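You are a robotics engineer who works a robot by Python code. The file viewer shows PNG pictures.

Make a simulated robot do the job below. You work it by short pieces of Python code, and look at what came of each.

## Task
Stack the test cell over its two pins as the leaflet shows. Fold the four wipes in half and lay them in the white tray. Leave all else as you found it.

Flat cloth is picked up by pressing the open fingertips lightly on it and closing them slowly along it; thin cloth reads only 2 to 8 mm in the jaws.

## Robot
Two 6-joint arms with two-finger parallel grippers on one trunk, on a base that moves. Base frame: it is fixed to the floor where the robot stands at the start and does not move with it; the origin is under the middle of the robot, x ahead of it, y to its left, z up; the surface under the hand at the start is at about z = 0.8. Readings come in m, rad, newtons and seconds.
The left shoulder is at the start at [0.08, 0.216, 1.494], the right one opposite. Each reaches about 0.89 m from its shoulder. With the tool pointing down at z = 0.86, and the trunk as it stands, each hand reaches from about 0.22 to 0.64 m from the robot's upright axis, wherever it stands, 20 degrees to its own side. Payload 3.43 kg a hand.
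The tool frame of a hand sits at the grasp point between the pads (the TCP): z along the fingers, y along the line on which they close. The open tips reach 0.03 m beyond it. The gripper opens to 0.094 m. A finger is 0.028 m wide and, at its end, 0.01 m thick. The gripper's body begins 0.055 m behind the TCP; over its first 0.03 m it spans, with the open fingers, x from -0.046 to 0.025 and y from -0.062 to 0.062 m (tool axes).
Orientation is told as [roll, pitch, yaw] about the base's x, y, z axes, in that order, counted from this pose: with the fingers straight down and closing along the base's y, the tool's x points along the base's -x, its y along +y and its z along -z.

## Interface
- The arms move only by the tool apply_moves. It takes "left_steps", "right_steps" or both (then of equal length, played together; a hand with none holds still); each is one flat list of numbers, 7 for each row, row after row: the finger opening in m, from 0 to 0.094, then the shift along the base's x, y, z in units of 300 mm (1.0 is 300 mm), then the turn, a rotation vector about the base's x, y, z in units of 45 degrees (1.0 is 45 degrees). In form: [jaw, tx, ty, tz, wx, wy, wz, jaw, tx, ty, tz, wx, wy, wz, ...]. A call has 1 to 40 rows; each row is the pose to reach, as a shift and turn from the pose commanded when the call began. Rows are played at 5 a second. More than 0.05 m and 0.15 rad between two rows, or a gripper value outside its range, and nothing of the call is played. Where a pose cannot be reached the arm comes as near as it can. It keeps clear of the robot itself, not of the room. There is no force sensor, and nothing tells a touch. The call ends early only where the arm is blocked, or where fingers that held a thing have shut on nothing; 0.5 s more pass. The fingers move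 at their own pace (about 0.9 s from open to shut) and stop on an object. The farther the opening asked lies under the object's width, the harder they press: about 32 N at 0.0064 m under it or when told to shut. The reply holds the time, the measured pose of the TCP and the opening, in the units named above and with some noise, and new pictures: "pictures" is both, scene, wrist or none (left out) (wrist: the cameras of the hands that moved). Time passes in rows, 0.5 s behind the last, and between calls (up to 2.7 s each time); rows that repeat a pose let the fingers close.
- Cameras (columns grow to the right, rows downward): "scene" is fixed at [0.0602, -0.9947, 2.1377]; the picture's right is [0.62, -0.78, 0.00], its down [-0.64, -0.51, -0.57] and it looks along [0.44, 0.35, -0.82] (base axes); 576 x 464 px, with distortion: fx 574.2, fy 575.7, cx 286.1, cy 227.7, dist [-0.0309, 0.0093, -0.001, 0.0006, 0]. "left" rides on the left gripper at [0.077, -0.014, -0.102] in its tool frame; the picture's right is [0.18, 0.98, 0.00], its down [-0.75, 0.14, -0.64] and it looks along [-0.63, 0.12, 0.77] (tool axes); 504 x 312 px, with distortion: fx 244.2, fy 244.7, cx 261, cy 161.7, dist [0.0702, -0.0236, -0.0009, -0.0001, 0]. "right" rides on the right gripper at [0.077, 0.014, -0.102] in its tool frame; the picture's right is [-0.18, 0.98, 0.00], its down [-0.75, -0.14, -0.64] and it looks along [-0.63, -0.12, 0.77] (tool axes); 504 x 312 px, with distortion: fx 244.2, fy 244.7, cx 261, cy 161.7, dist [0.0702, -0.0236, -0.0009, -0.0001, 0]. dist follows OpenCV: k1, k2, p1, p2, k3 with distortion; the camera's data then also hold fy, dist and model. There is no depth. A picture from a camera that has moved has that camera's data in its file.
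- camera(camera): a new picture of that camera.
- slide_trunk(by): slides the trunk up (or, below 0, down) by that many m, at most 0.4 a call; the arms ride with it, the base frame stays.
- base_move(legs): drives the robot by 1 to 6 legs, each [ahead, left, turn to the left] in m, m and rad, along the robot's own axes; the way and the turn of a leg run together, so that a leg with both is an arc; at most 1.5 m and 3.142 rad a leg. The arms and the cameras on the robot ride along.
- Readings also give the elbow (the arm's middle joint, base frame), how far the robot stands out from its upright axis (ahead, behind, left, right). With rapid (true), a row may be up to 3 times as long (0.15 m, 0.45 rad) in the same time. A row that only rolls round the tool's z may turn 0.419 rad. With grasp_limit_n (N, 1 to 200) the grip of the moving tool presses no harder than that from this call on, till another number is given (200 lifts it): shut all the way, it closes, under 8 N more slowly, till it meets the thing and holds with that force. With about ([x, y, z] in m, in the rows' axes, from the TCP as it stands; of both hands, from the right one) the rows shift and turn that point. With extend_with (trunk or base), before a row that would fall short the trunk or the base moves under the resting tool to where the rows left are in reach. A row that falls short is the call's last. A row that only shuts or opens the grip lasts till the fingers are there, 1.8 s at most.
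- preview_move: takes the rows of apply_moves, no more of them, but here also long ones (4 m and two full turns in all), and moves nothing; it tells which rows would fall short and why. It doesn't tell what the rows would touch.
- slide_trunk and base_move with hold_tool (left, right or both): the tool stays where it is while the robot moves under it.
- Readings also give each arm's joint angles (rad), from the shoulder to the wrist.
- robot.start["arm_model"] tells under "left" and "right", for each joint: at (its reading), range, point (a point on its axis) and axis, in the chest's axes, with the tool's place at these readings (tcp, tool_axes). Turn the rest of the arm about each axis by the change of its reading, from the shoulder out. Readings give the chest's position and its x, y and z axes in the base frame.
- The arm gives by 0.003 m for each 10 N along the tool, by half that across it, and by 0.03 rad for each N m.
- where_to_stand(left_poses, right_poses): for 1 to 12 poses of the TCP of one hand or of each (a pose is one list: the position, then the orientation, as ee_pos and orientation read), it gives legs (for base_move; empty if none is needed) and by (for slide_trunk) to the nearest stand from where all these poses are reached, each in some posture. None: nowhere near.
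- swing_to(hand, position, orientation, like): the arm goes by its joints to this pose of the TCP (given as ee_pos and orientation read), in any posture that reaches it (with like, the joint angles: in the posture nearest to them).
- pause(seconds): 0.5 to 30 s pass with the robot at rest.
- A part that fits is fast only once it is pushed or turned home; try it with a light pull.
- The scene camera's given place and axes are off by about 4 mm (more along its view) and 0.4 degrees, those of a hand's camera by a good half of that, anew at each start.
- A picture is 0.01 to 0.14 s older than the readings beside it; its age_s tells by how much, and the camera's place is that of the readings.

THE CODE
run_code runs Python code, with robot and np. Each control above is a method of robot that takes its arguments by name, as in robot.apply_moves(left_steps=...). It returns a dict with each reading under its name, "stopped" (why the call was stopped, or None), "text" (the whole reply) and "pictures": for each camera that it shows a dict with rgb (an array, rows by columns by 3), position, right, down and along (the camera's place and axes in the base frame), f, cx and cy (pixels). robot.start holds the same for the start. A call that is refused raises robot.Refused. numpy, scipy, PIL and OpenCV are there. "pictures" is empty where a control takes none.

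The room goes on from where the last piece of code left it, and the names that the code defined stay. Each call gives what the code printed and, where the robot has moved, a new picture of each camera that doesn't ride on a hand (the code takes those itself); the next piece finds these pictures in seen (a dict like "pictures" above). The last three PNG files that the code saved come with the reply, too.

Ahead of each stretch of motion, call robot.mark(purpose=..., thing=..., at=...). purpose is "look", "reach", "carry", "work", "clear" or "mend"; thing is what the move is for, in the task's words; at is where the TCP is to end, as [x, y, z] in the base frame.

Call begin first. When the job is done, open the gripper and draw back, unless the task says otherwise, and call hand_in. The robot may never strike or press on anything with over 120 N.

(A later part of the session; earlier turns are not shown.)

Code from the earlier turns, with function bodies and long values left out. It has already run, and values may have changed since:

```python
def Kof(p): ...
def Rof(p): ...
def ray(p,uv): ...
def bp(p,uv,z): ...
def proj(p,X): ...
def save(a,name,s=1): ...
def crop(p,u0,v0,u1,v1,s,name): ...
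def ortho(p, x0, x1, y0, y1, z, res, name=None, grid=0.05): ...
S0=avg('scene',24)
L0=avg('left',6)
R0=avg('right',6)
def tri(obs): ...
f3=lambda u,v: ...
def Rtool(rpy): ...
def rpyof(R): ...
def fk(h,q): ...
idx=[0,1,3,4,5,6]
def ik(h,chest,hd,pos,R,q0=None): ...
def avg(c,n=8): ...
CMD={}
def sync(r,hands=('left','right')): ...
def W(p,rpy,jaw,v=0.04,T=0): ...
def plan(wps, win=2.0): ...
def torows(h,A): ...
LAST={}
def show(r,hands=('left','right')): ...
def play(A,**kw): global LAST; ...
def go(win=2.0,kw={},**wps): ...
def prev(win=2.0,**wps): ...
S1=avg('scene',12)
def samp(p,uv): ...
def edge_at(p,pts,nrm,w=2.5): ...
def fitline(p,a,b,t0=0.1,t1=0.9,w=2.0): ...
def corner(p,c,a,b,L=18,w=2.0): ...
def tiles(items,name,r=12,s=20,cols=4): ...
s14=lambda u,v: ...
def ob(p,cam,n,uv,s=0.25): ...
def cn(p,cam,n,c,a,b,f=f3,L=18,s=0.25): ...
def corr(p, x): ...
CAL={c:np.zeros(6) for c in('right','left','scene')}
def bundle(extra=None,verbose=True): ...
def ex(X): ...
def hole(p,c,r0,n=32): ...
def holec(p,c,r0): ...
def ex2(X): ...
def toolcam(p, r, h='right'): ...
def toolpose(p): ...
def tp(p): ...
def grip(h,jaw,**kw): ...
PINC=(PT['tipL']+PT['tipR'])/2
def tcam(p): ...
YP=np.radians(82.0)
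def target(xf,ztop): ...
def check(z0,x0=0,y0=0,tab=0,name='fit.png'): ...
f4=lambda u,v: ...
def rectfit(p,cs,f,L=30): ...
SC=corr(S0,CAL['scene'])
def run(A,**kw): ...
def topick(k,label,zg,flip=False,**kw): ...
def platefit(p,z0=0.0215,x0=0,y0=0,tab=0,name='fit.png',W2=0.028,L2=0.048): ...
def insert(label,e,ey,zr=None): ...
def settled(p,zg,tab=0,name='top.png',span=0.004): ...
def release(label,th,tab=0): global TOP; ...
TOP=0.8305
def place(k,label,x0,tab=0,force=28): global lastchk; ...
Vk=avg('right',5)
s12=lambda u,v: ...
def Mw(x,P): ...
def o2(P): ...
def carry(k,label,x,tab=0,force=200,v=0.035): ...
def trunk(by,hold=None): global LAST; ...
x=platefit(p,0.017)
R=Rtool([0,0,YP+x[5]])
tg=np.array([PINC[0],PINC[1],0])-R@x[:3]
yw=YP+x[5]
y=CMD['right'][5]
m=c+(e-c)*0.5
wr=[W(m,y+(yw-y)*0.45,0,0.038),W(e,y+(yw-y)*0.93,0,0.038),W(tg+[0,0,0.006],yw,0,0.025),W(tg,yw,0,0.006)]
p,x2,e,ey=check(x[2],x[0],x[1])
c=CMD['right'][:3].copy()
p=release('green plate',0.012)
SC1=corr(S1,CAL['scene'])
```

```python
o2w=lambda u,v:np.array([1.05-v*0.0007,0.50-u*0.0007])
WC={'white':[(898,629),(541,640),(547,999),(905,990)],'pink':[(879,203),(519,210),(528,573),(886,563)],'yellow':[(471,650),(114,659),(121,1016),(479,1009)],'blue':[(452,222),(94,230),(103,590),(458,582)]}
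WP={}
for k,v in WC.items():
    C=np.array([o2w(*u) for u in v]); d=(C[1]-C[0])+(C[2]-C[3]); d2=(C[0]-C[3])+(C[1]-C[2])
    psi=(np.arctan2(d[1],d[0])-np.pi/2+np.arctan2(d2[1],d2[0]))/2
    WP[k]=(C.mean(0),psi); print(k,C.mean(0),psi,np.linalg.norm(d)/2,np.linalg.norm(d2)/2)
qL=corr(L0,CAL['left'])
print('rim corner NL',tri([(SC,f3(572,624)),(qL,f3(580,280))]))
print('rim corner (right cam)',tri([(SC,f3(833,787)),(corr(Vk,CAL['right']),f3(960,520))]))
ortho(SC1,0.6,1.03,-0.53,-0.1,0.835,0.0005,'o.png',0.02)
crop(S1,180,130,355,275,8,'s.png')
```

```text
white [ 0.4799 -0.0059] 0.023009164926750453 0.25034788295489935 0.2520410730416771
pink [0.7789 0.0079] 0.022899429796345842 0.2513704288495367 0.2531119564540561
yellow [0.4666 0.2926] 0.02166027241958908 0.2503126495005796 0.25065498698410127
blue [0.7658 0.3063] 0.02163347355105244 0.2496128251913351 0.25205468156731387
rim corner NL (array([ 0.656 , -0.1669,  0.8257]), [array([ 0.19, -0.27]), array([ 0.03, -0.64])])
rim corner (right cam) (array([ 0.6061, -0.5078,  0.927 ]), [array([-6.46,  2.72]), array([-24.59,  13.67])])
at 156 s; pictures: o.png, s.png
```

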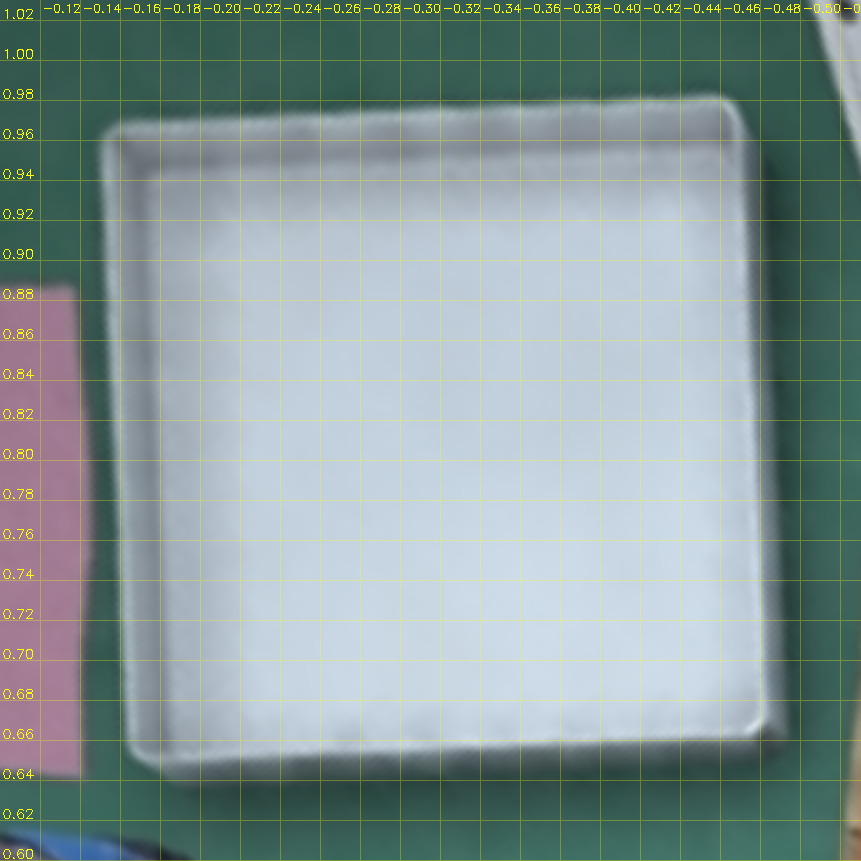

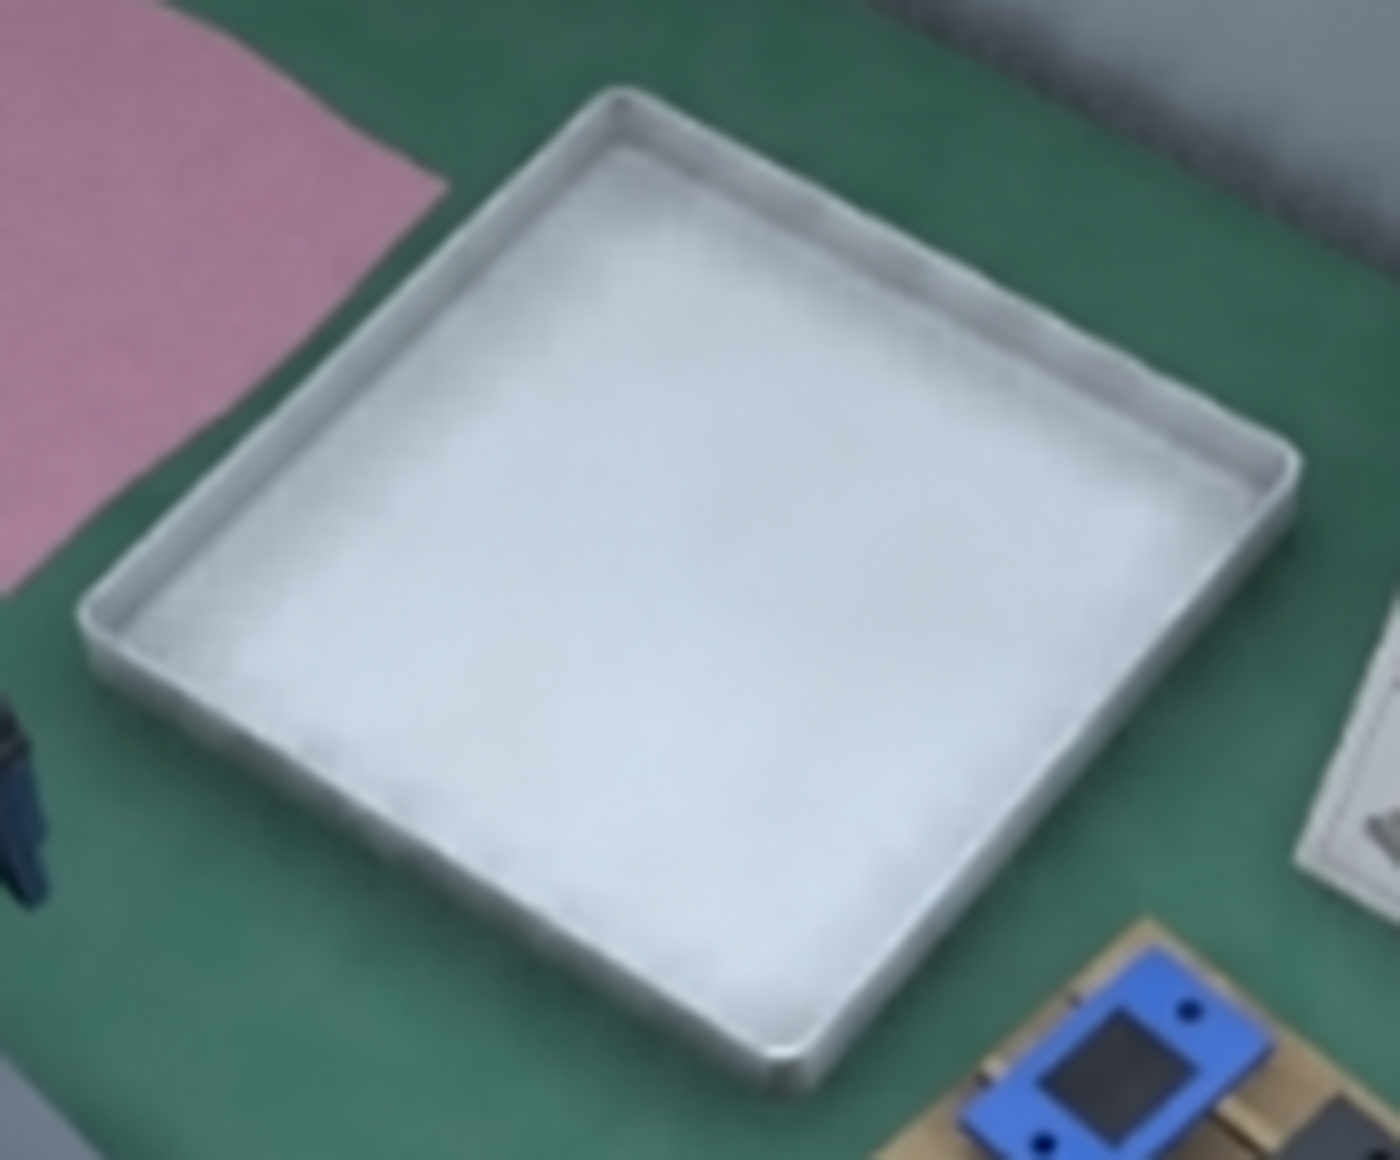

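```python
TIP=0.0335; SEP=0.085; TRAY=np.array([0.817,-0.316]); TPSI=0.042
def pair(x,y,z,psi,tilt,jaw,sep=SEP):
    # x,y,z: midpoint between the two hands' fingertips
    out={}
    for h,s in(('left',1),('right',-1)):
        rpy=[s*tilt,0,psi-s*np.pi/2]; R=Rtool(rpy)
        tip=np.array([x,y,z])+s*sep*np.array([-np.sin(psi),np.cos(psi),0])
        out[h]=np.r_[tip-TIP*R[:,2],rpy,jaw]
    return out
def tray(u,v=0): return TRAY+u*np.array([np.cos(TPSI),np.sin(TPSI)])+v*np.array([-np.sin(TPSI),np.cos(TPSI)])
def test(chest,poses,hd=0):
    print('chest',chest)
    for n,P in poses:
        s=f'  {n:10s}'
        for h in('left','right'):
            q0=[0,0.4,0,1.2,0,-1.5,1.5 if h=='left' else -1.5]
            q,e=ik(h,np.array(chest),hd,P[h][:3],Rtool(P[h][3:6]),q0); s+=f' {q[idx].round(2)} {e:.3f} ez {fk(h,q)[2][3][2]+chest[2]:.2f}|'
        print(s)
tl=np.radians(25)
def wp(k,z,t=0,j=0): return pair(*WP[k][0],z,WP[k][1],t,j)
PA=[('pink',wp('pink',0.8)),('pinkup',wp('pink',0.96)),('white',wp('white',0.8)),('whiteup',wp('white',0.94,0.2)),('far hi',pair(*tray(0.135),0.95,TPSI,tl,0)),('far td',pair(*tray(0.135),0.905,TPSI,tl,0)),('far end',pair(*tray(0.03),0.81,TPSI,tl,0)),('near hi',pair(*tray(0.0),0.96,TPSI,tl,0)),('near end',pair(*tray(-0.10),0.81,TPSI,tl,0))]
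for ch in([0.17,-0.15,1.39],[0.17,-0.17,1.36],[0.2,-0.17,1.42]): test(ch,PA)
PB=[('blue',wp('blue',0.8)),('blueup',wp('blue',0.96)),('yel',wp('yellow',0.8)),('yelup',wp('yellow',0.94,0.2))]
for ch in([0.17,0.12,1.39],[0.17,0.2,1.39]): test(ch,PB)
```

```text
chest [0.17, -0.15, 1.39]
  pink       [ 0.05  0.52  0.99 -0.   -1.51 -1.6 ] 0.000 ez 1.09| [-0.5   0.94  0.22  0.   -1.13 -1.1 ] 0.013 ez 1.21|
  pinkup     [ 0.05  0.56  1.44 -0.   -1.99 -1.6 ] 0.000 ez 1.10| [-0.5   0.8   0.99  0.   -1.79 -1.1 ] 0.000 ez 1.17|
  white      [ 0.06 -0.35  2.04 -0.   -1.69 -1.61] 0.000 ez 1.04| [-0.87  0.01  1.71  0.   -1.72 -0.72] 0.000 ez 1.03|
  whiteup    [ 0.07 -0.41  2.52  0.01 -1.91 -1.61] 0.000 ez 1.04| [-0.98  0.01  2.13 -0.18 -2.01 -0.71] 0.006 ez 1.03|
  far hi     [-0.46  1.14  0.22 -0.24 -0.96 -0.97] 0.017 ez 1.27| [ 0.06  0.8   0.89  0.04 -1.26 -1.67] 0.000 ez 1.16|
  far td     [-0.46  1.08  0.22 -0.25 -0.88 -0.96] 0.032 ez 1.25| [ 0.06  0.82  0.72  0.05 -1.1  -1.68] 0.000 ez 1.17|
  far end    [-0.55  0.84  0.36 -0.32 -0.86 -0.82] 0.000 ez 1.18| [ 0.08  0.43  1.09  0.06 -1.09 -1.7 ] 0.000 ez 1.08|
  near hi    [-0.58  0.61  1.27 -0.25 -1.52 -0.98] 0.000 ez 1.11| [ 0.08  0.39  1.64  0.05 -1.6  -1.68] 0.000 ez 1.07|
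  near end   [-0.7   0.34  1.23 -0.3  -1.26 -0.78] 0.000 ez 1.06| [ 0.12  0.04  1.63  0.07 -1.24 -1.74] 0.000 ez 1.03|
chest [0.17, -0.17, 1.36]
  pink       [ 0.09  0.51  1.1  -0.   -1.61 -1.64] 0.000 ez 1.06| [-0.53  0.98  0.22  0.   -1.19 -1.07] 0.008 ez 1.19|
  pinkup     [ 0.09  0.59  1.44 -0.   -2.01 -1.64] 0.016 ez 1.08| [-0.53  0.86  0.98  0.   -1.84 -1.07] 0.000 ez 1.15|
  white      [ 0.15 -0.34  2.13 -0.   -1.79 -1.69] 0.000 ez 1.01| [-0.9   0.06  1.75  0.   -1.81 -0.69] 0.000 ez 1.00|
  whiteup    [ 0.18 -0.36  2.57  0.03 -2.01 -1.71] 0.007 ez 1.01| [-1.01  0.06  2.13 -0.19 -2.01 -0.69] 0.026 ez 1.00|
  far hi     [-0.43  1.18  0.22 -0.23 -1.01 -1.01] 0.002 ez 1.26| [ 0.02  0.81  0.98  0.03 -1.35 -1.64] 0.000 ez 1.14|
  far td     [-0.43  1.12  0.22 -0.24 -0.93 -1.  ] 0.015 ez 1.23| [ 0.02  0.8   0.85  0.03 -1.21 -1.64] 0.000 ez 1.13|
  far end    [-0.52  0.68  0.77 -0.26 -1.09 -0.93] 0.000 ez 1.10| [ 0.04  0.42  1.21  0.04 -1.2  -1.66] 0.000 ez 1.04|
  near hi    [-0.55  0.6   1.38 -0.24 -1.61 -1.04] 0.000 ez 1.08| [ 0.04  0.41  1.7   0.04 -1.68 -1.64] 0.000 ez 1.04|
  near end   [-0.67  0.3   1.39 -0.28 -1.36 -0.85] 0.000 ez 1.02| [ 0.06  0.04  1.73  0.05 -1.34 -1.68] 0.000 ez 1.00|
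chest [0.2, -0.17, 1.42]
  pink       [ 0.09  0.44  1.03 -0.   -1.47 -1.64] 0.000 ez 1.11| [-0.55  0.89  0.22  0.   -1.08 -1.04] 0.015 ez 1.22|
  pinkup     [ 0.09  0.45  1.51 -0.   -1.97 -1.64] 0.000 ez 1.11| [-0.55  0.73  1.03  0.   -1.76 -1.04] 0.000 ez 1.18|
  white      [ 0.17 -0.43  2.   -0.   -1.57 -1.71] 0.000 ez 1.08| [-0.97  0.    1.62  0.   -1.63 -0.62] 0.000 ez 1.06|
  whiteup    [ 0.21 -0.54  2.49  0.04 -1.75 -1.75] 0.000 ez 1.09| [-1.09 -0.01  2.07 -0.19 -1.95 -0.59] 0.000 ez 1.06|
  far hi     [-0.45  0.99  0.42 -0.23 -1.04 -1.  ] 0.000 ez 1.25| [ 0.02  0.68  1.03  0.03 -1.27 -1.64] 0.000 ez 1.16|
  far td     [-0.45  1.02  0.22 -0.26 -0.85 -0.95] 0.013 ez 1.26| [ 0.02  0.69  0.87  0.03 -1.12 -1.64] 0.000 ez 1.16|
  far end    [-0.54  0.64  0.63 -0.3  -0.93 -0.85] 0.000 ez 1.15| [ 0.04  0.35  1.13  0.04 -1.05 -1.66] 0.000 ez 1.09|
  near hi    [-0.58  0.49  1.39 -0.25 -1.51 -0.98] 0.000 ez 1.12| [ 0.04  0.28  1.71  0.04 -1.55 -1.65] 0.000 ez 1.08|
  near end   [-0.71  0.24  1.28 -0.31 -1.21 -0.76] 0.000 ez 1.08| [ 0.07 -0.04  1.63  0.05 -1.16 -1.69] 0.000 ez 1.06|
chest [0.17, 0.12, 1.39]
  blue       [ 0.11  0.48  1.05 -0.   -1.54 -1.66] 0.000 ez 1.09| [-0.55  0.94  0.22  0.   -1.13 -1.04] 0.015 ez 1.21|
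  blueup     [ 0.11  0.53  1.48 -0.   -2.01 -1.66] 0.002 ez 1.10| [-0.55  0.81  0.97  0.   -1.78 -1.04] 0.000 ez 1.17|
  yel        [ 0.19 -0.38  2.06 -0.   -1.68 -1.74] 0.000 ez 1.04| [-0.95  0.05  1.67  0.   -1.71 -0.65] 0.000 ez 1.03|
  yelup      [ 0.24 -0.44  2.54  0.05 -1.9  -1.77] 0.000 ez 1.05| [-1.05  0.05  2.08 -0.19 -2.01 -0.63] 0.007 ez 1.03|
chest [0.17, 0.2, 1.39]
  blue       [-0.05  0.47  1.07 -0.   -1.54 -1.5 ] 0.000 ez 1.08| [-0.43  0.72  0.63  0.   -1.35 -1.16] 0.000 ez 1.14|
  blueup     [-0.05  0.52  1.49 -0.   -2.01 -1.5 ] 0.003 ez 1.09| [-0.43  0.68  1.22  0.   -1.9  -1.16] 0.000 ez 1.13|
  yel        [-0.18 -0.38  2.06 -0.   -1.68 -1.37] 0.000 ez 1.04| [-0.8  -0.12  1.85  0.   -1.73 -0.8 ] 0.000 ez 1.03|
  yelup      [-0.23 -0.44  2.54 -0.05 -1.9  -1.34] 0.000 ez 1.05| [-0.91 -0.12  2.28 -0.17 -2.01 -0.76] 0.005 ez 1.03|
at 156 s; pictures: none, as the robot has not moved
```

```python
S3=avg('scene',8); crop(S3,0,300,280,464,5,'s.png')
a=np.clip(255*(S0['rgb']/255)**0.55,0,255); save(a[180:400,0:200],'a.png',5)
a=np.clip(255*(R0['rgb']/255)**0.5,0,255); save(a[:120],'b.png',3)
```

```text
at 156 s; pictures: s.png, a.png, b.png
```

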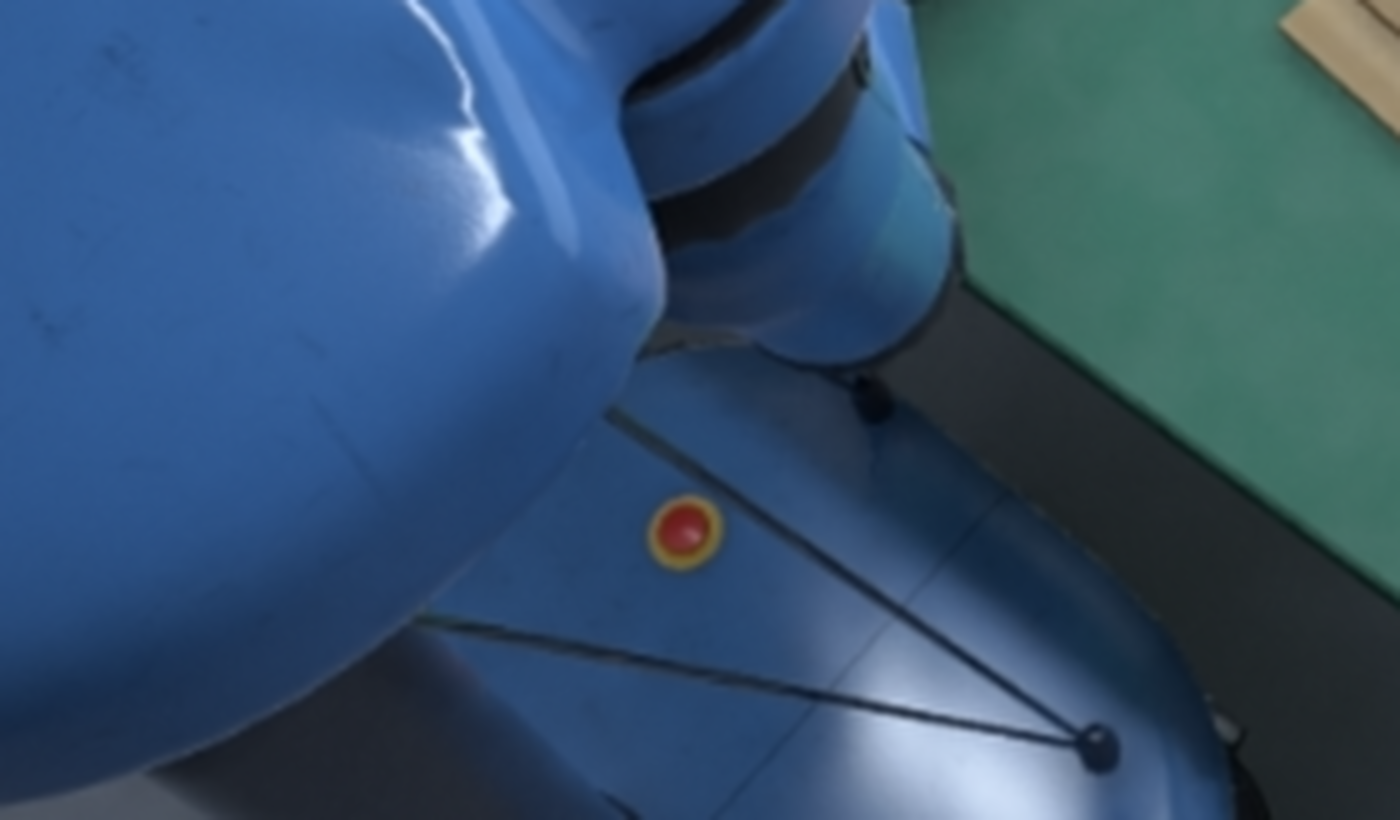

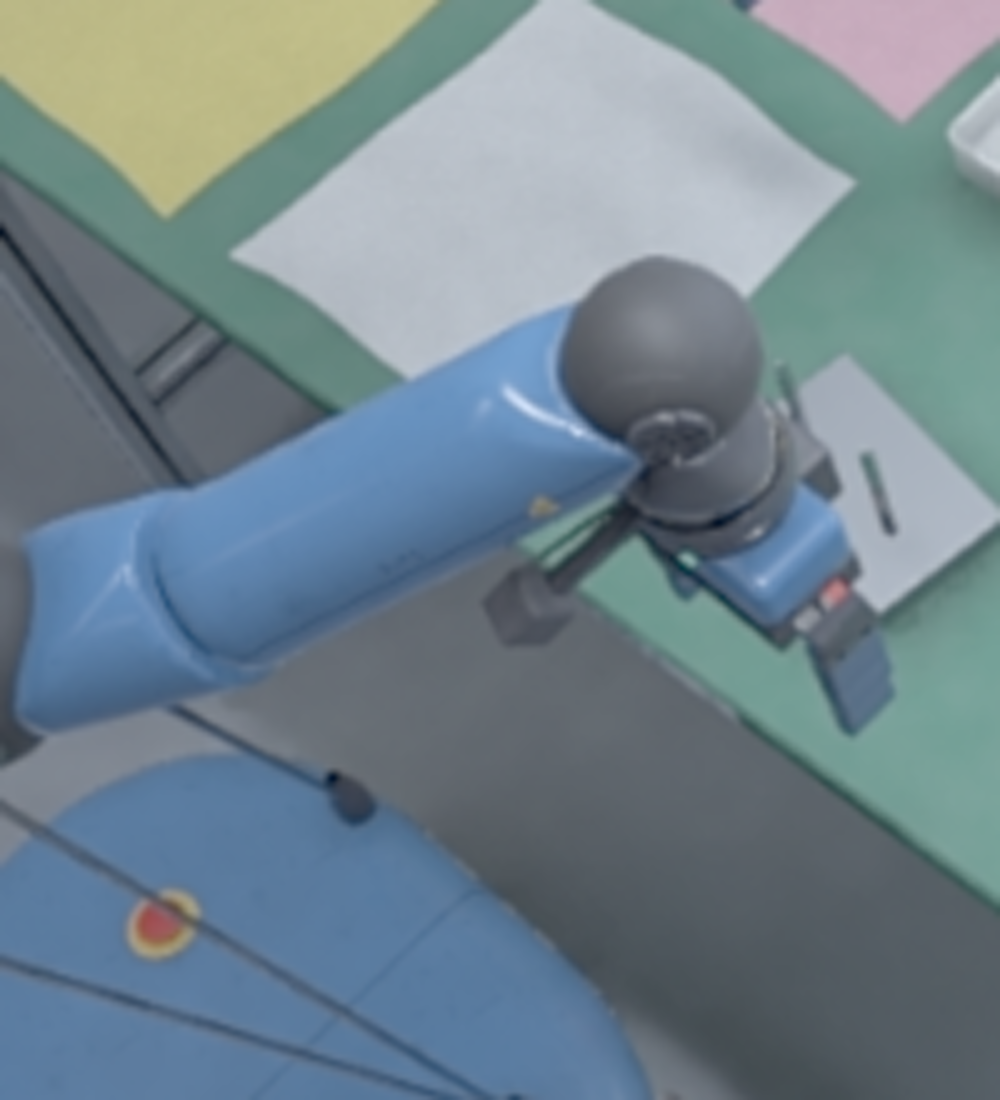

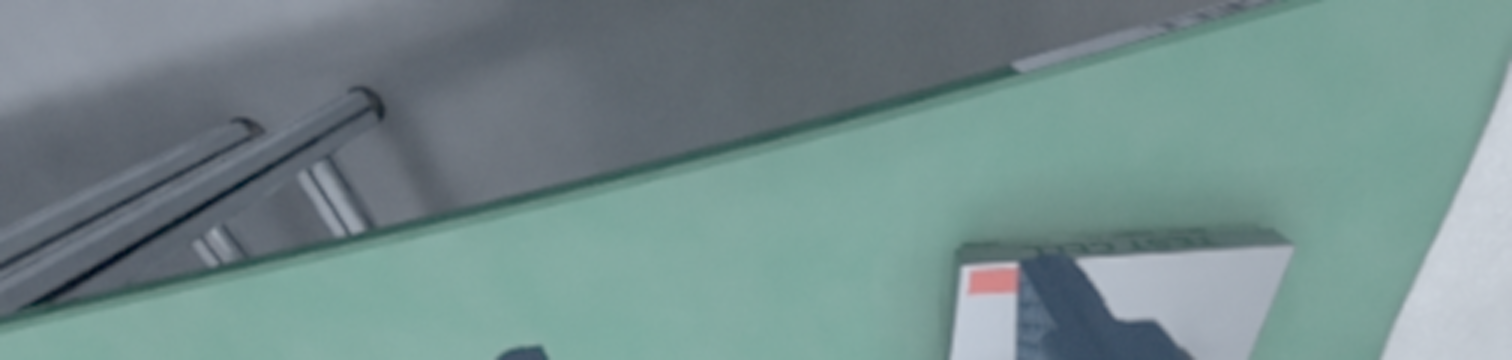

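```python
q0=corr(S0,CAL['scene']); q3=dict(corr(S3,CAL['scene'])); q3['position']=q3['position']-np.array([0.1284,-0.3858,0])
g5=lambda u,v,u0,v0:((u+.5)/5-.5+u0,(v+.5)/5-.5+v0)
print('foot R',tri([(q0,g5(525,1018,0,200)),(q3,g5(1097,748,0,300))]))
print('foot L',tri([(q0,g5(350,697,0,200)),(q3,g5(872,400,0,300))]))
print('estop',tri([(q0,g5(162,823,0,200)),(q3,g5(684,532,0,300))]))
def line(q,a,b):
    n=np.cross(ray(q,a)[0],ray(q,b)[0]); return n,n@q['position']
for a,b in(((0,705),(610,413)),((0,860),(415,622))):
    n1,d1=line(q0,g5(510,1012,0,200),g5(*a,0,200)); n2,d2=line(q3,g5(1080,740,0,300),g5(*b,0,300))
    for z in(0.4,0.78,1.0): print(z,np.linalg.solve([n1,n2,[0,0,1]],[d1,d2,z]))
print('table corners',bp(q0,[f3(330,113),f3(0,343),f3(1591,775),f3(0,637),f3(1090,1390)],0.8))
for z in(0,0.1,0.2,0.3,0.4,0.5): print(z,bp(q0,[g5(190,490,0,180),g5(145,400,0,180),g5(0,200,0,180)],z).round(3).tolist())
```

```text
foot R (array([ 0.1495, -0.1634,  0.2945]), [array([-0.15,  0.37]), array([ 0.16, -0.43])])
foot L (array([0.2235, 0.1066, 0.2859]), [array([-0.24,  0.55]), array([ 0.25, -0.61])])
estop (array([0.0842, 0.1471, 0.2666]), [array([-0.12,  0.26]), array([ 0.14, -0.31])])
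0.4 [ 0.1258 -0.1096  0.4   ]
0.78 [ 0.0663 -0.0524  0.78  ]
1.0 [ 0.0318 -0.0193  1.    ]
0.4 [ 0.1328 -0.1779  0.4   ]
0.78 [ 0.056  -0.2128  0.78  ]
1.0 [ 0.0116 -0.2329  1.    ]
table corners [[ 1.0477  0.6329  0.8   ]
 [ 0.5512  0.6177  0.8   ]
 [ 1.1207 -1.0005  0.8   ]
 [ 0.3084  0.2758  0.8   ]
 [ 0.3946 -0.9414  0.8   ]]
0 [[0.348, 0.61, 0.0], [0.38, 0.715, 0.0], [0.43, 0.999, 0.0]]
0.1 [[0.334, 0.535, 0.1], [0.365, 0.635, 0.1], [0.412, 0.906, 0.1]]
0.2 [[0.321, 0.46, 0.2], [0.35, 0.555, 0.2], [0.395, 0.812, 0.2]]
0.3 [[0.308, 0.385, 0.3], [0.335, 0.475, 0.3], [0.378, 0.719, 0.3]]
0.4 [[0.294, 0.31, 0.4], [0.32, 0.395, 0.4], [0.361, 0.626, 0.4]]
0.5 [[0.281, 0.235, 0.5], [0.305, 0.315, 0.5], [0.344, 0.533, 0.5]]
at 156 s; pictures: none, as the robot has not moved
```

```python
tl=np.radians(32)
PA=[('pink',wp('pink',0.8)),('pinkup',wp('pink',0.96,0.3)),('far hi',pair(*tray(0.135),0.95,TPSI,tl,0)),('far td',pair(*tray(0.135),0.905,TPSI,tl,0)),('far mid',pair(*tray(0.08),0.85,TPSI,tl,0)),('far end',pair(*tray(0.03),0.81,TPSI,tl,0))]
for ch in([0.2,-0.14,1.36],[0.2,-0.15,1.34],[0.2,-0.16,1.33]): test(ch,PA)
PB=[('blue',wp('blue',0.8)),('blueup',wp('blue',0.96,0.3))]
test([0.2,0.17,1.35],PB)
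PC=[('white',wp('white',0.8)),('whiteup',pair(0.53,-0.006,0.94,0,0.3,0)),('near hi',pair(*tray(0.0),0.96,TPSI,tl,0)),('near td',pair(*tray(0.0),0.905,TPSI,tl,0)),('near end',pair(*tray(-0.10),0.81,TPSI,tl,0))]
for ch in([0.12,-0.10,1.35],[0.12,-0.10,1.39]): test(ch,PC)
```

```text
chest [0.2, -0.14, 1.36]
  pink       [ 0.03  0.41  1.27 -0.   -1.68 -1.58] 0.000 ez 1.04| [-0.51  0.7   0.78  0.   -1.47 -1.09] 0.000 ez 1.11|
  pinkup     [ 0.04  0.32  1.89  0.   -1.91 -1.58] 0.000 ez 1.03| [-0.57  0.53  1.54 -0.16 -1.81 -1.08] 0.000 ez 1.07|
  far hi     [-0.51  0.88  0.79 -0.31 -1.2  -0.97] 0.000 ez 1.16| [ 0.08  0.61  1.29  0.07 -1.34 -1.69] 0.000 ez 1.09|
  far td     [-0.51  0.91  0.59 -0.33 -1.04 -0.91] 0.000 ez 1.17| [ 0.08  0.59  1.18  0.07 -1.22 -1.7 ] 0.000 ez 1.08|
  far mid    [-0.56  0.7   0.81 -0.35 -1.07 -0.86] 0.000 ez 1.11| [ 0.1   0.41  1.31  0.08 -1.17 -1.72] 0.000 ez 1.04|
  far end    [-0.62  0.56  0.94 -0.38 -1.07 -0.8 ] 0.000 ez 1.07| [ 0.11  0.26  1.41  0.09 -1.11 -1.74] 0.000 ez 1.02|
chest [0.2, -0.15, 1.34]
  pink       [ 0.05  0.41  1.33 -0.   -1.74 -1.6 ] 0.000 ez 1.02| [-0.52  0.7   0.83  0.   -1.53 -1.07] 0.000 ez 1.09|
  pinkup     [ 0.06  0.35  1.91  0.01 -1.97 -1.6 ] 0.000 ez 1.01| [-0.59  0.57  1.55 -0.17 -1.86 -1.07] 0.000 ez 1.06|
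  far hi     [-0.5   0.86  0.89 -0.29 -1.27 -1.01] 0.000 ez 1.13| [ 0.06  0.63  1.33  0.06 -1.4  -1.67] 0.000 ez 1.07|
  far td     [-0.5   0.86  0.74 -0.31 -1.13 -0.97] 0.000 ez 1.13| [ 0.06  0.6   1.23  0.06 -1.28 -1.68] 0.000 ez 1.06|
  far mid    [-0.55  0.67  0.94 -0.33 -1.15 -0.91] 0.000 ez 1.08| [ 0.08  0.41  1.37  0.07 -1.23 -1.69] 0.000 ez 1.02|
  far end    [-0.6   0.52  1.06 -0.36 -1.15 -0.85] 0.000 ez 1.04| [ 0.09  0.25  1.48  0.07 -1.18 -1.71] 0.000 ez 1.00|
chest [0.2, -0.16, 1.33]
  pink       [ 0.07  0.41  1.35 -0.   -1.77 -1.62] 0.000 ez 1.01| [-0.54  0.72  0.83  0.   -1.55 -1.06] 0.000 ez 1.08|
  pinkup     [ 0.08  0.37  1.92  0.02 -1.99 -1.62] 0.000 ez 1.01| [-0.6   0.6   1.53 -0.17 -1.87 -1.06] 0.000 ez 1.05|
  far hi     [-0.49  0.84  0.95 -0.28 -1.31 -1.04] 0.000 ez 1.12| [ 0.05  0.63  1.35  0.05 -1.42 -1.65] 0.000 ez 1.06|
  far td     [-0.49  0.84  0.83 -0.29 -1.18 -1.  ] 0.000 ez 1.11| [ 0.05  0.6   1.26  0.05 -1.3  -1.66] 0.000 ez 1.05|
  far mid    [-0.53  0.64  1.01 -0.32 -1.19 -0.95] 0.000 ez 1.06| [ 0.06  0.41  1.4   0.05 -1.26 -1.67] 0.000 ez 1.01|
  far end    [-0.59  0.5   1.13 -0.34 -1.19 -0.88] 0.000 ez 1.03| [ 0.07  0.25  1.51  0.06 -1.21 -1.68] 0.000 ez 0.99|
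chest [0.2, 0.17, 1.35]
  blue       [ 0.01  0.37  1.36 -0.   -1.73 -1.56] 0.000 ez 1.03| [-0.5   0.61  0.96  0.   -1.57 -1.09] 0.000 ez 1.07|
  blueup     [ 0.01  0.31  1.95 -0.   -1.96 -1.56] 0.000 ez 1.02| [-0.57  0.5   1.63 -0.16 -1.87 -1.09] 0.000 ez 1.05|
chest [0.12, -0.1, 1.35]
  white      [-0.13 -0.2   2.04 -0.   -1.85 -1.42] 0.000 ez 0.99| [-0.67  0.02  1.82  0.   -1.84 -0.92] 0.000 ez 0.99|
  whiteup    [-0.14 -0.1   2.4  -0.05 -1.99 -1.46] 0.000 ez 0.99| [-0.71  0.1   2.16 -0.22 -2.01 -0.97] 0.003 ez 0.99|
  near hi    [-0.63  0.79  1.02 -0.34 -1.37 -0.91] 0.000 ez 1.12| [ 0.18  0.49  1.56  0.12 -1.5  -1.77] 0.000 ez 1.05|
  near td    [-0.63  0.78  0.87 -0.36 -1.21 -0.85] 0.000 ez 1.12| [ 0.18  0.45  1.45  0.12 -1.35 -1.79] 0.000 ez 1.04|
  near end   [-0.74  0.51  1.05 -0.42 -1.18 -0.7 ] 0.000 ez 1.05| [ 0.24  0.14  1.6   0.16 -1.2  -1.87] 0.000 ez 1.00|
chest [0.12, -0.1, 1.39]
  white      [-0.13 -0.21  1.93 -0.   -1.72 -1.42] 0.000 ez 1.03| [-0.67  0.01  1.71  0.   -1.72 -0.92] 0.000 ez 1.03|
  whiteup    [-0.14 -0.17  2.31 -0.04 -1.85 -1.45] 0.000 ez 1.03| [-0.71  0.05  2.08 -0.21 -1.9  -0.95] 0.000 ez 1.03|
  near hi    [-0.63  0.78  0.91 -0.35 -1.26 -0.87] 0.000 ez 1.16| [ 0.18  0.46  1.48  0.12 -1.4  -1.78] 0.000 ez 1.08|
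  near td    [-0.63  0.81  0.7  -0.38 -1.08 -0.79] 0.000 ez 1.17| [ 0.18  0.43  1.35  0.12 -1.24 -1.8 ] 0.000 ez 1.08|
  near end   [-0.74  0.54  0.87 -0.45 -1.04 -0.63] 0.000 ez 1.10| [ 0.24  0.14  1.47  0.17 -1.08 -1.89] 0.000 ez 1.04|
at 156 s; pictures: none, as the robot has not moved
```

```python
c=CMD['right'].copy()
robot.mark(purpose='clear',thing='test cell',at=[c[0],c[1],0.955])
r=run(plan(dict(right=[W([c[0],c[1],0.955],c[5],0.072,0.018)]),win=1.0))
Vs=avg('right',4); save(Vs['rgb'],'a.png',2)
def drive(x,y,**kw):
    global LAST
    ch=np.array(LAST['chest position']); ax=np.array(LAST['chest axes']); hd=np.arctan2(ax[0][1],ax[0][0])
    d=np.array([x,y])-ch[:2]; leg=[float(d@ax[0][:2]),float(d@ax[1][:2]),float(-hd) if abs(hd)>0.01 else 0.0]
    r=robot.base_move(legs=[leg],**kw); LAST=r; sync(r); show(r); print(r['chest position'],r['robot x, y, heading'],r.get('cut short'),[k for k in r if 'bump' in k]); return r
robot.mark(purpose='reach',thing='pink wipe',at=[0.781,-0.077,0.833])
r=drive(0.19,-0.14)
print(r['text'])
```

```text
t 156.7 stopped None
  right [ 0.4584 -0.2784  0.9554] [-0.005  0.     1.435] 0.0723 err mm [-0.3  0.3  0.4] q [-0.91  0.18  0.    1.79 -0.   -1.96 -0.52]
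t 159.2 stopped None
  left [0.5495 0.4403 0.9491] [-0.002  0.002  0.002] 0.0941 err mm [0. 0. 0.] q [ 0.92  0.31  0.    1.58  0.   -1.89 -0.92]
  right [ 0.5206 -0.0331  0.9553] [-0.003  0.002  1.433] 0.0723 err mm [0. 0. 0.] q [-0.91  0.18  0.    1.79 -0.   -1.96 -0.52]
[0.1912, -0.1392, 1.4236] [0.1901, -0.1387, 0.001] None []
t: 159.2
left_ee_pos: [0.5495, 0.4403, 0.9491]
left_orientation: [-0.002, 0.002, 0.002]
left_opening: 0.0941
left_joint angles: [0.916, 0.312, 0.0, 1.581, 0.0, -1.894, -0.916]
left_elbow: [0.359, 0.19, 1.0901]
right_ee_pos: [0.5206, -0.0331, 0.9553]
right_orientation: [-0.003, 0.002, 1.433]
right_opening: 0.0723
right_joint angles: [-0.913, 0.176, 0.0, 1.789, -0.005, -1.962, -0.52]
right_elbow: [0.331, -0.278, 1.073]
trunk travel left (down, up): [-0.755, 0.085]
robot x, y, heading: [0.1901, -0.1387, 0.001]
stands out: [0.41, 0.41, 0.64, 0.36]
chest position: [0.1912, -0.1392, 1.4236]
chest axes: [[1.0, 0.0011, -0.0007], [-0.0011, 1.0, -0.0019], [0.0007, 0.0019, 1.0]]
at 159 s; pictures: scene, a.png
```

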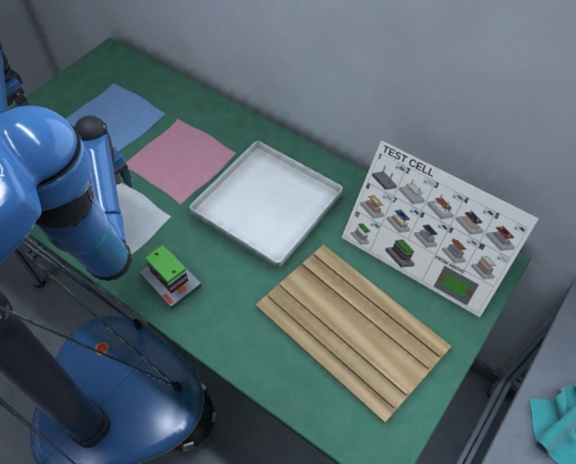

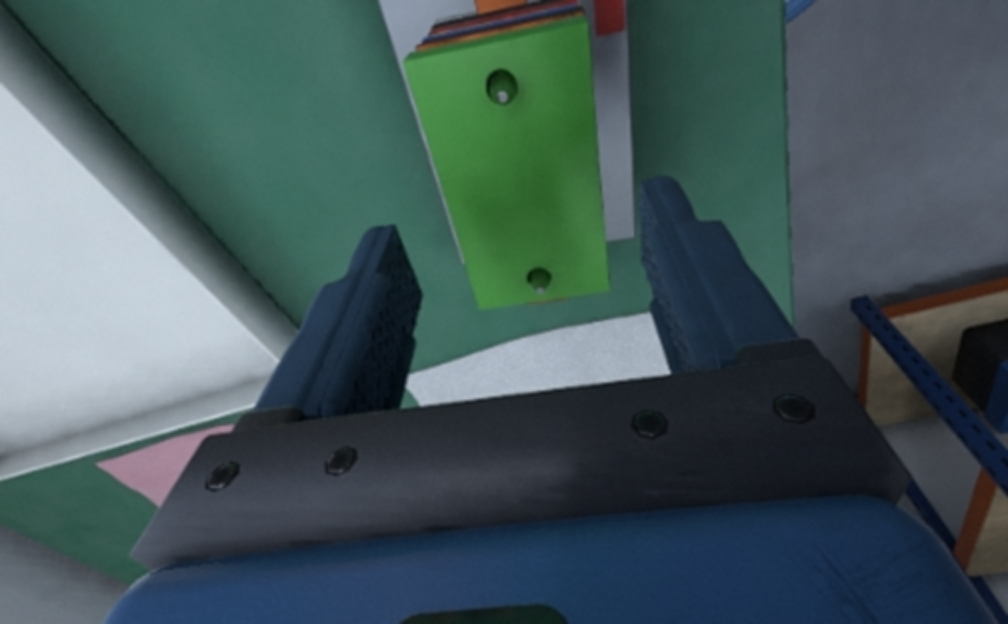

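```python
r=trunk(-0.058)
def PW(P,v=0.04,T=0): return {h:(P[h],v,T) for h in P}
def plan2(lst,win=2.0): return plan({h:[w[h] for w in lst] for h in('left','right')},win)
def wq(k,z,t=0,j=0.05,dx=0,sep=SEP): return pair(WP[k][0][0]+0.0025+dx,WP[k][0][1],z,WP[k][1],t,j,sep)
A=plan2([PW(wq('pink',0.86,dx=-0.01,sep=0.095),0.045),PW(wq('pink',0.815),0.02),PW(wq('pink',0.803),0.006)])
r=run(A)
def look2(s=2,n=3,name='w.png'):
    pl=avg('left',n); pr=avg('right',n)
    save(np.hstack([pl['rgb'],pr['rgb']]),name,s); return pl,pr
pl,pr=look2(1.7)
def orth2(pl,pr,x0,x1,y0,y1,z,res=0.0005,name='o.png'):
    save(np.hstack([ortho(corr(pl,CAL['left']),x0,x1,y0,y1,z,res),ortho(corr(pr,CAL['right']),x0,x1,y0,y1,z,res)]),name)
orth2(pl,pr,0.6,0.96,-0.17,0.19,0.801)
```

```text
t 160.4 stopped None
  left [0.5489 0.4387 0.8923] [0.    0.002 0.   ] 0.0941 err mm [-0.6 -1.6  1.2] q [ 0.92  0.31  0.    1.58  0.   -1.89 -0.92]
  right [ 0.5197 -0.0349  0.8984] [-0.005  0.     1.433] 0.0723 err mm [-0.9 -1.8  1.1] q [-0.91  0.18  0.    1.79 -0.   -1.96 -0.52]
[0.1902, -0.1415, 1.3659] None
t 164.5 stopped None
  left [0.7793 0.0912 0.8379] [ 0.     0.    -1.546] 0.052 err mm [-0.2 -1.7  1.4] q [ 0.03  0.45  0.    1.2   0.   -1.65 -1.58]
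  right [ 0.7826 -0.0797  0.8365] [-0.003  0.002  1.593] 0.0494 err mm [-0.8 -2.6  0. ] q [-0.5   0.75  0.    0.67 -0.   -1.42 -1.09]
at 164 s; pictures: scene, w.png, o.png
```

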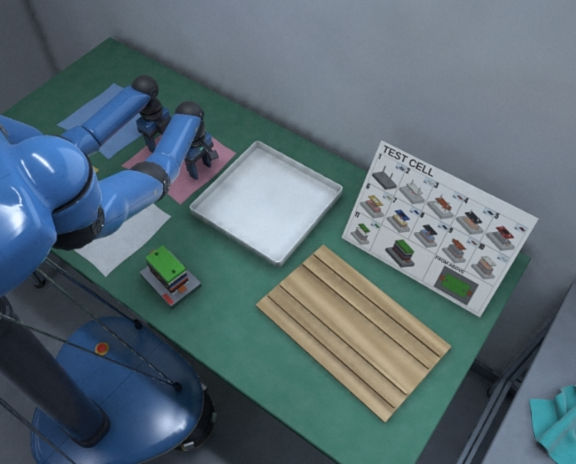

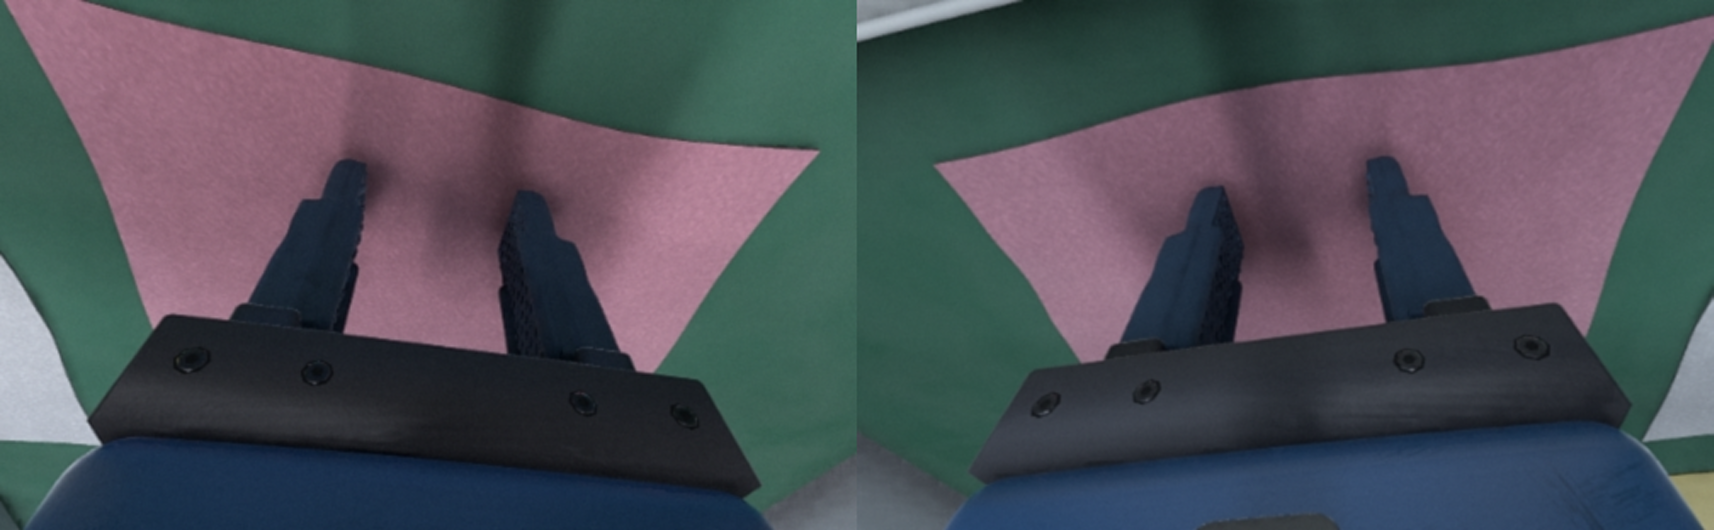

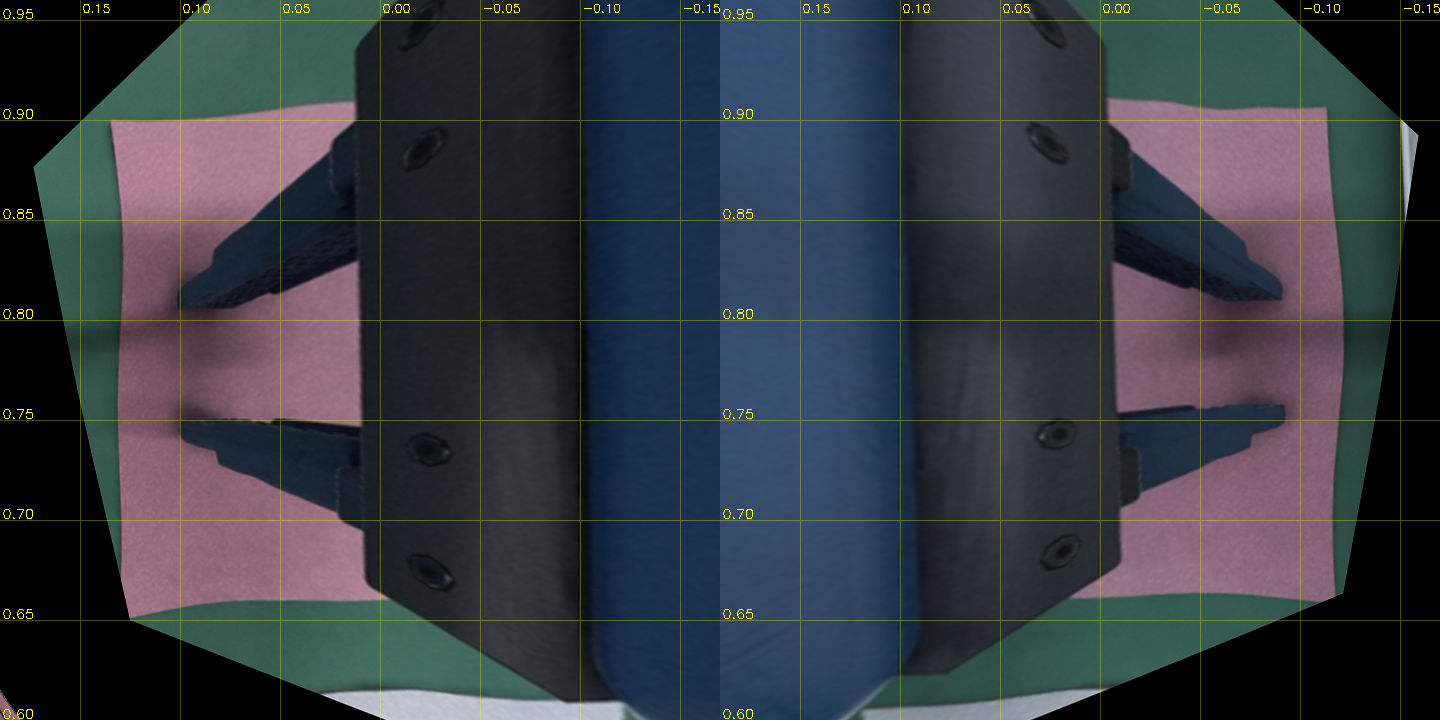

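```python
sync(LAST)
def shift(d=(0,0,0),jaw=None,v=0.04,T=0,dz=None):
    out={}
    for h in('left','right'):
        a=CMD[h].copy(); a[:3]+=d
        if dz is not None: a[2]=dz[h]
        if jaw is not None: a[6]=jaw
        out[h]=(a,v,T)
    return out
robot.mark(purpose='work',thing='pink wipe',at=[0.7826,-0.08,0.832])
r=play(plan2([shift(dz=dict(left=0.832,right=0.832),v=0.003)],win=0.5))
```

```text
t 165.3 stopped None
  left [0.7794 0.0909 0.8319] [ 0.     0.    -1.546] 0.052 err mm [ 0.1 -0.3 -0.1] q [ 0.03  0.45  0.    1.18  0.   -1.63 -1.58]
  right [ 0.7828 -0.0787  0.8324] [-0.002  0.002  1.593] 0.0494 err mm [0.2 1.  0.4] q [-0.5   0.76  0.    0.64 -0.   -1.4  -1.09]
at 165 s; pictures: scene
```

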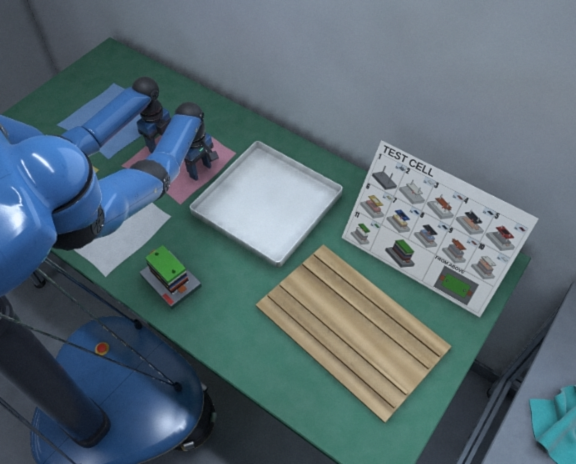

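```python
r=play(plan2([shift(dz=dict(left=0.829,right=0.829),v=0.003)],win=0.0001))
```

```text
t 166.2 stopped None
  left [0.7792 0.0908 0.8317] [ 0.     0.002 -1.546] 0.0497 err mm [-0.1 -0.4  2.7] q [ 0.03  0.45  0.    1.18 -0.   -1.62 -1.58]
  right [ 0.7827 -0.0788  0.8316] [-0.002  0.002  1.593] 0.0494 err mm [0.1 0.9 2.6] q [-0.5   0.77  0.    0.62 -0.   -1.38 -1.09]
at 166 s; pictures: scene
```

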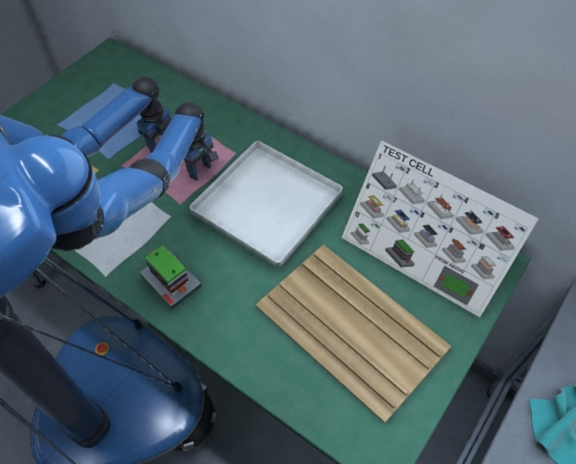

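```python
def pinch(z=None,js=(0.044,0.038,0.032,0.026,0.020,0.014,0.0)):
    A={}
    for h in('left','right'):
        rows=[]
        for j in js:
            a=CMD[h].copy(); a[6]=j
            if z is not None: a[2]=z
            rows.append(a)
        A[h]=np.array(rows)
    return play(A,grasp_limit_n=200)
r=pinch(0.8298)
pl,pr=look2(1.7); orth2(pl,pr,0.6,0.96,-0.17,0.19,0.801)
```

```text
t 174.0 stopped None
  left [0.7792 0.0908 0.8317] [ 0.003  0.    -1.548] 0.0 err mm [-0.1 -0.4  1.9] q [ 0.03  0.45  0.    1.18  0.   -1.62 -1.58]
  right [ 0.7821 -0.0788  0.8317] [ 0.    -0.005  1.595] 0.0083 err mm [-0.5  0.9  1.9] q [-0.5   0.76  0.    0.63  0.   -1.39 -1.1 ]
at 174 s; pictures: scene, w.png, o.png
```

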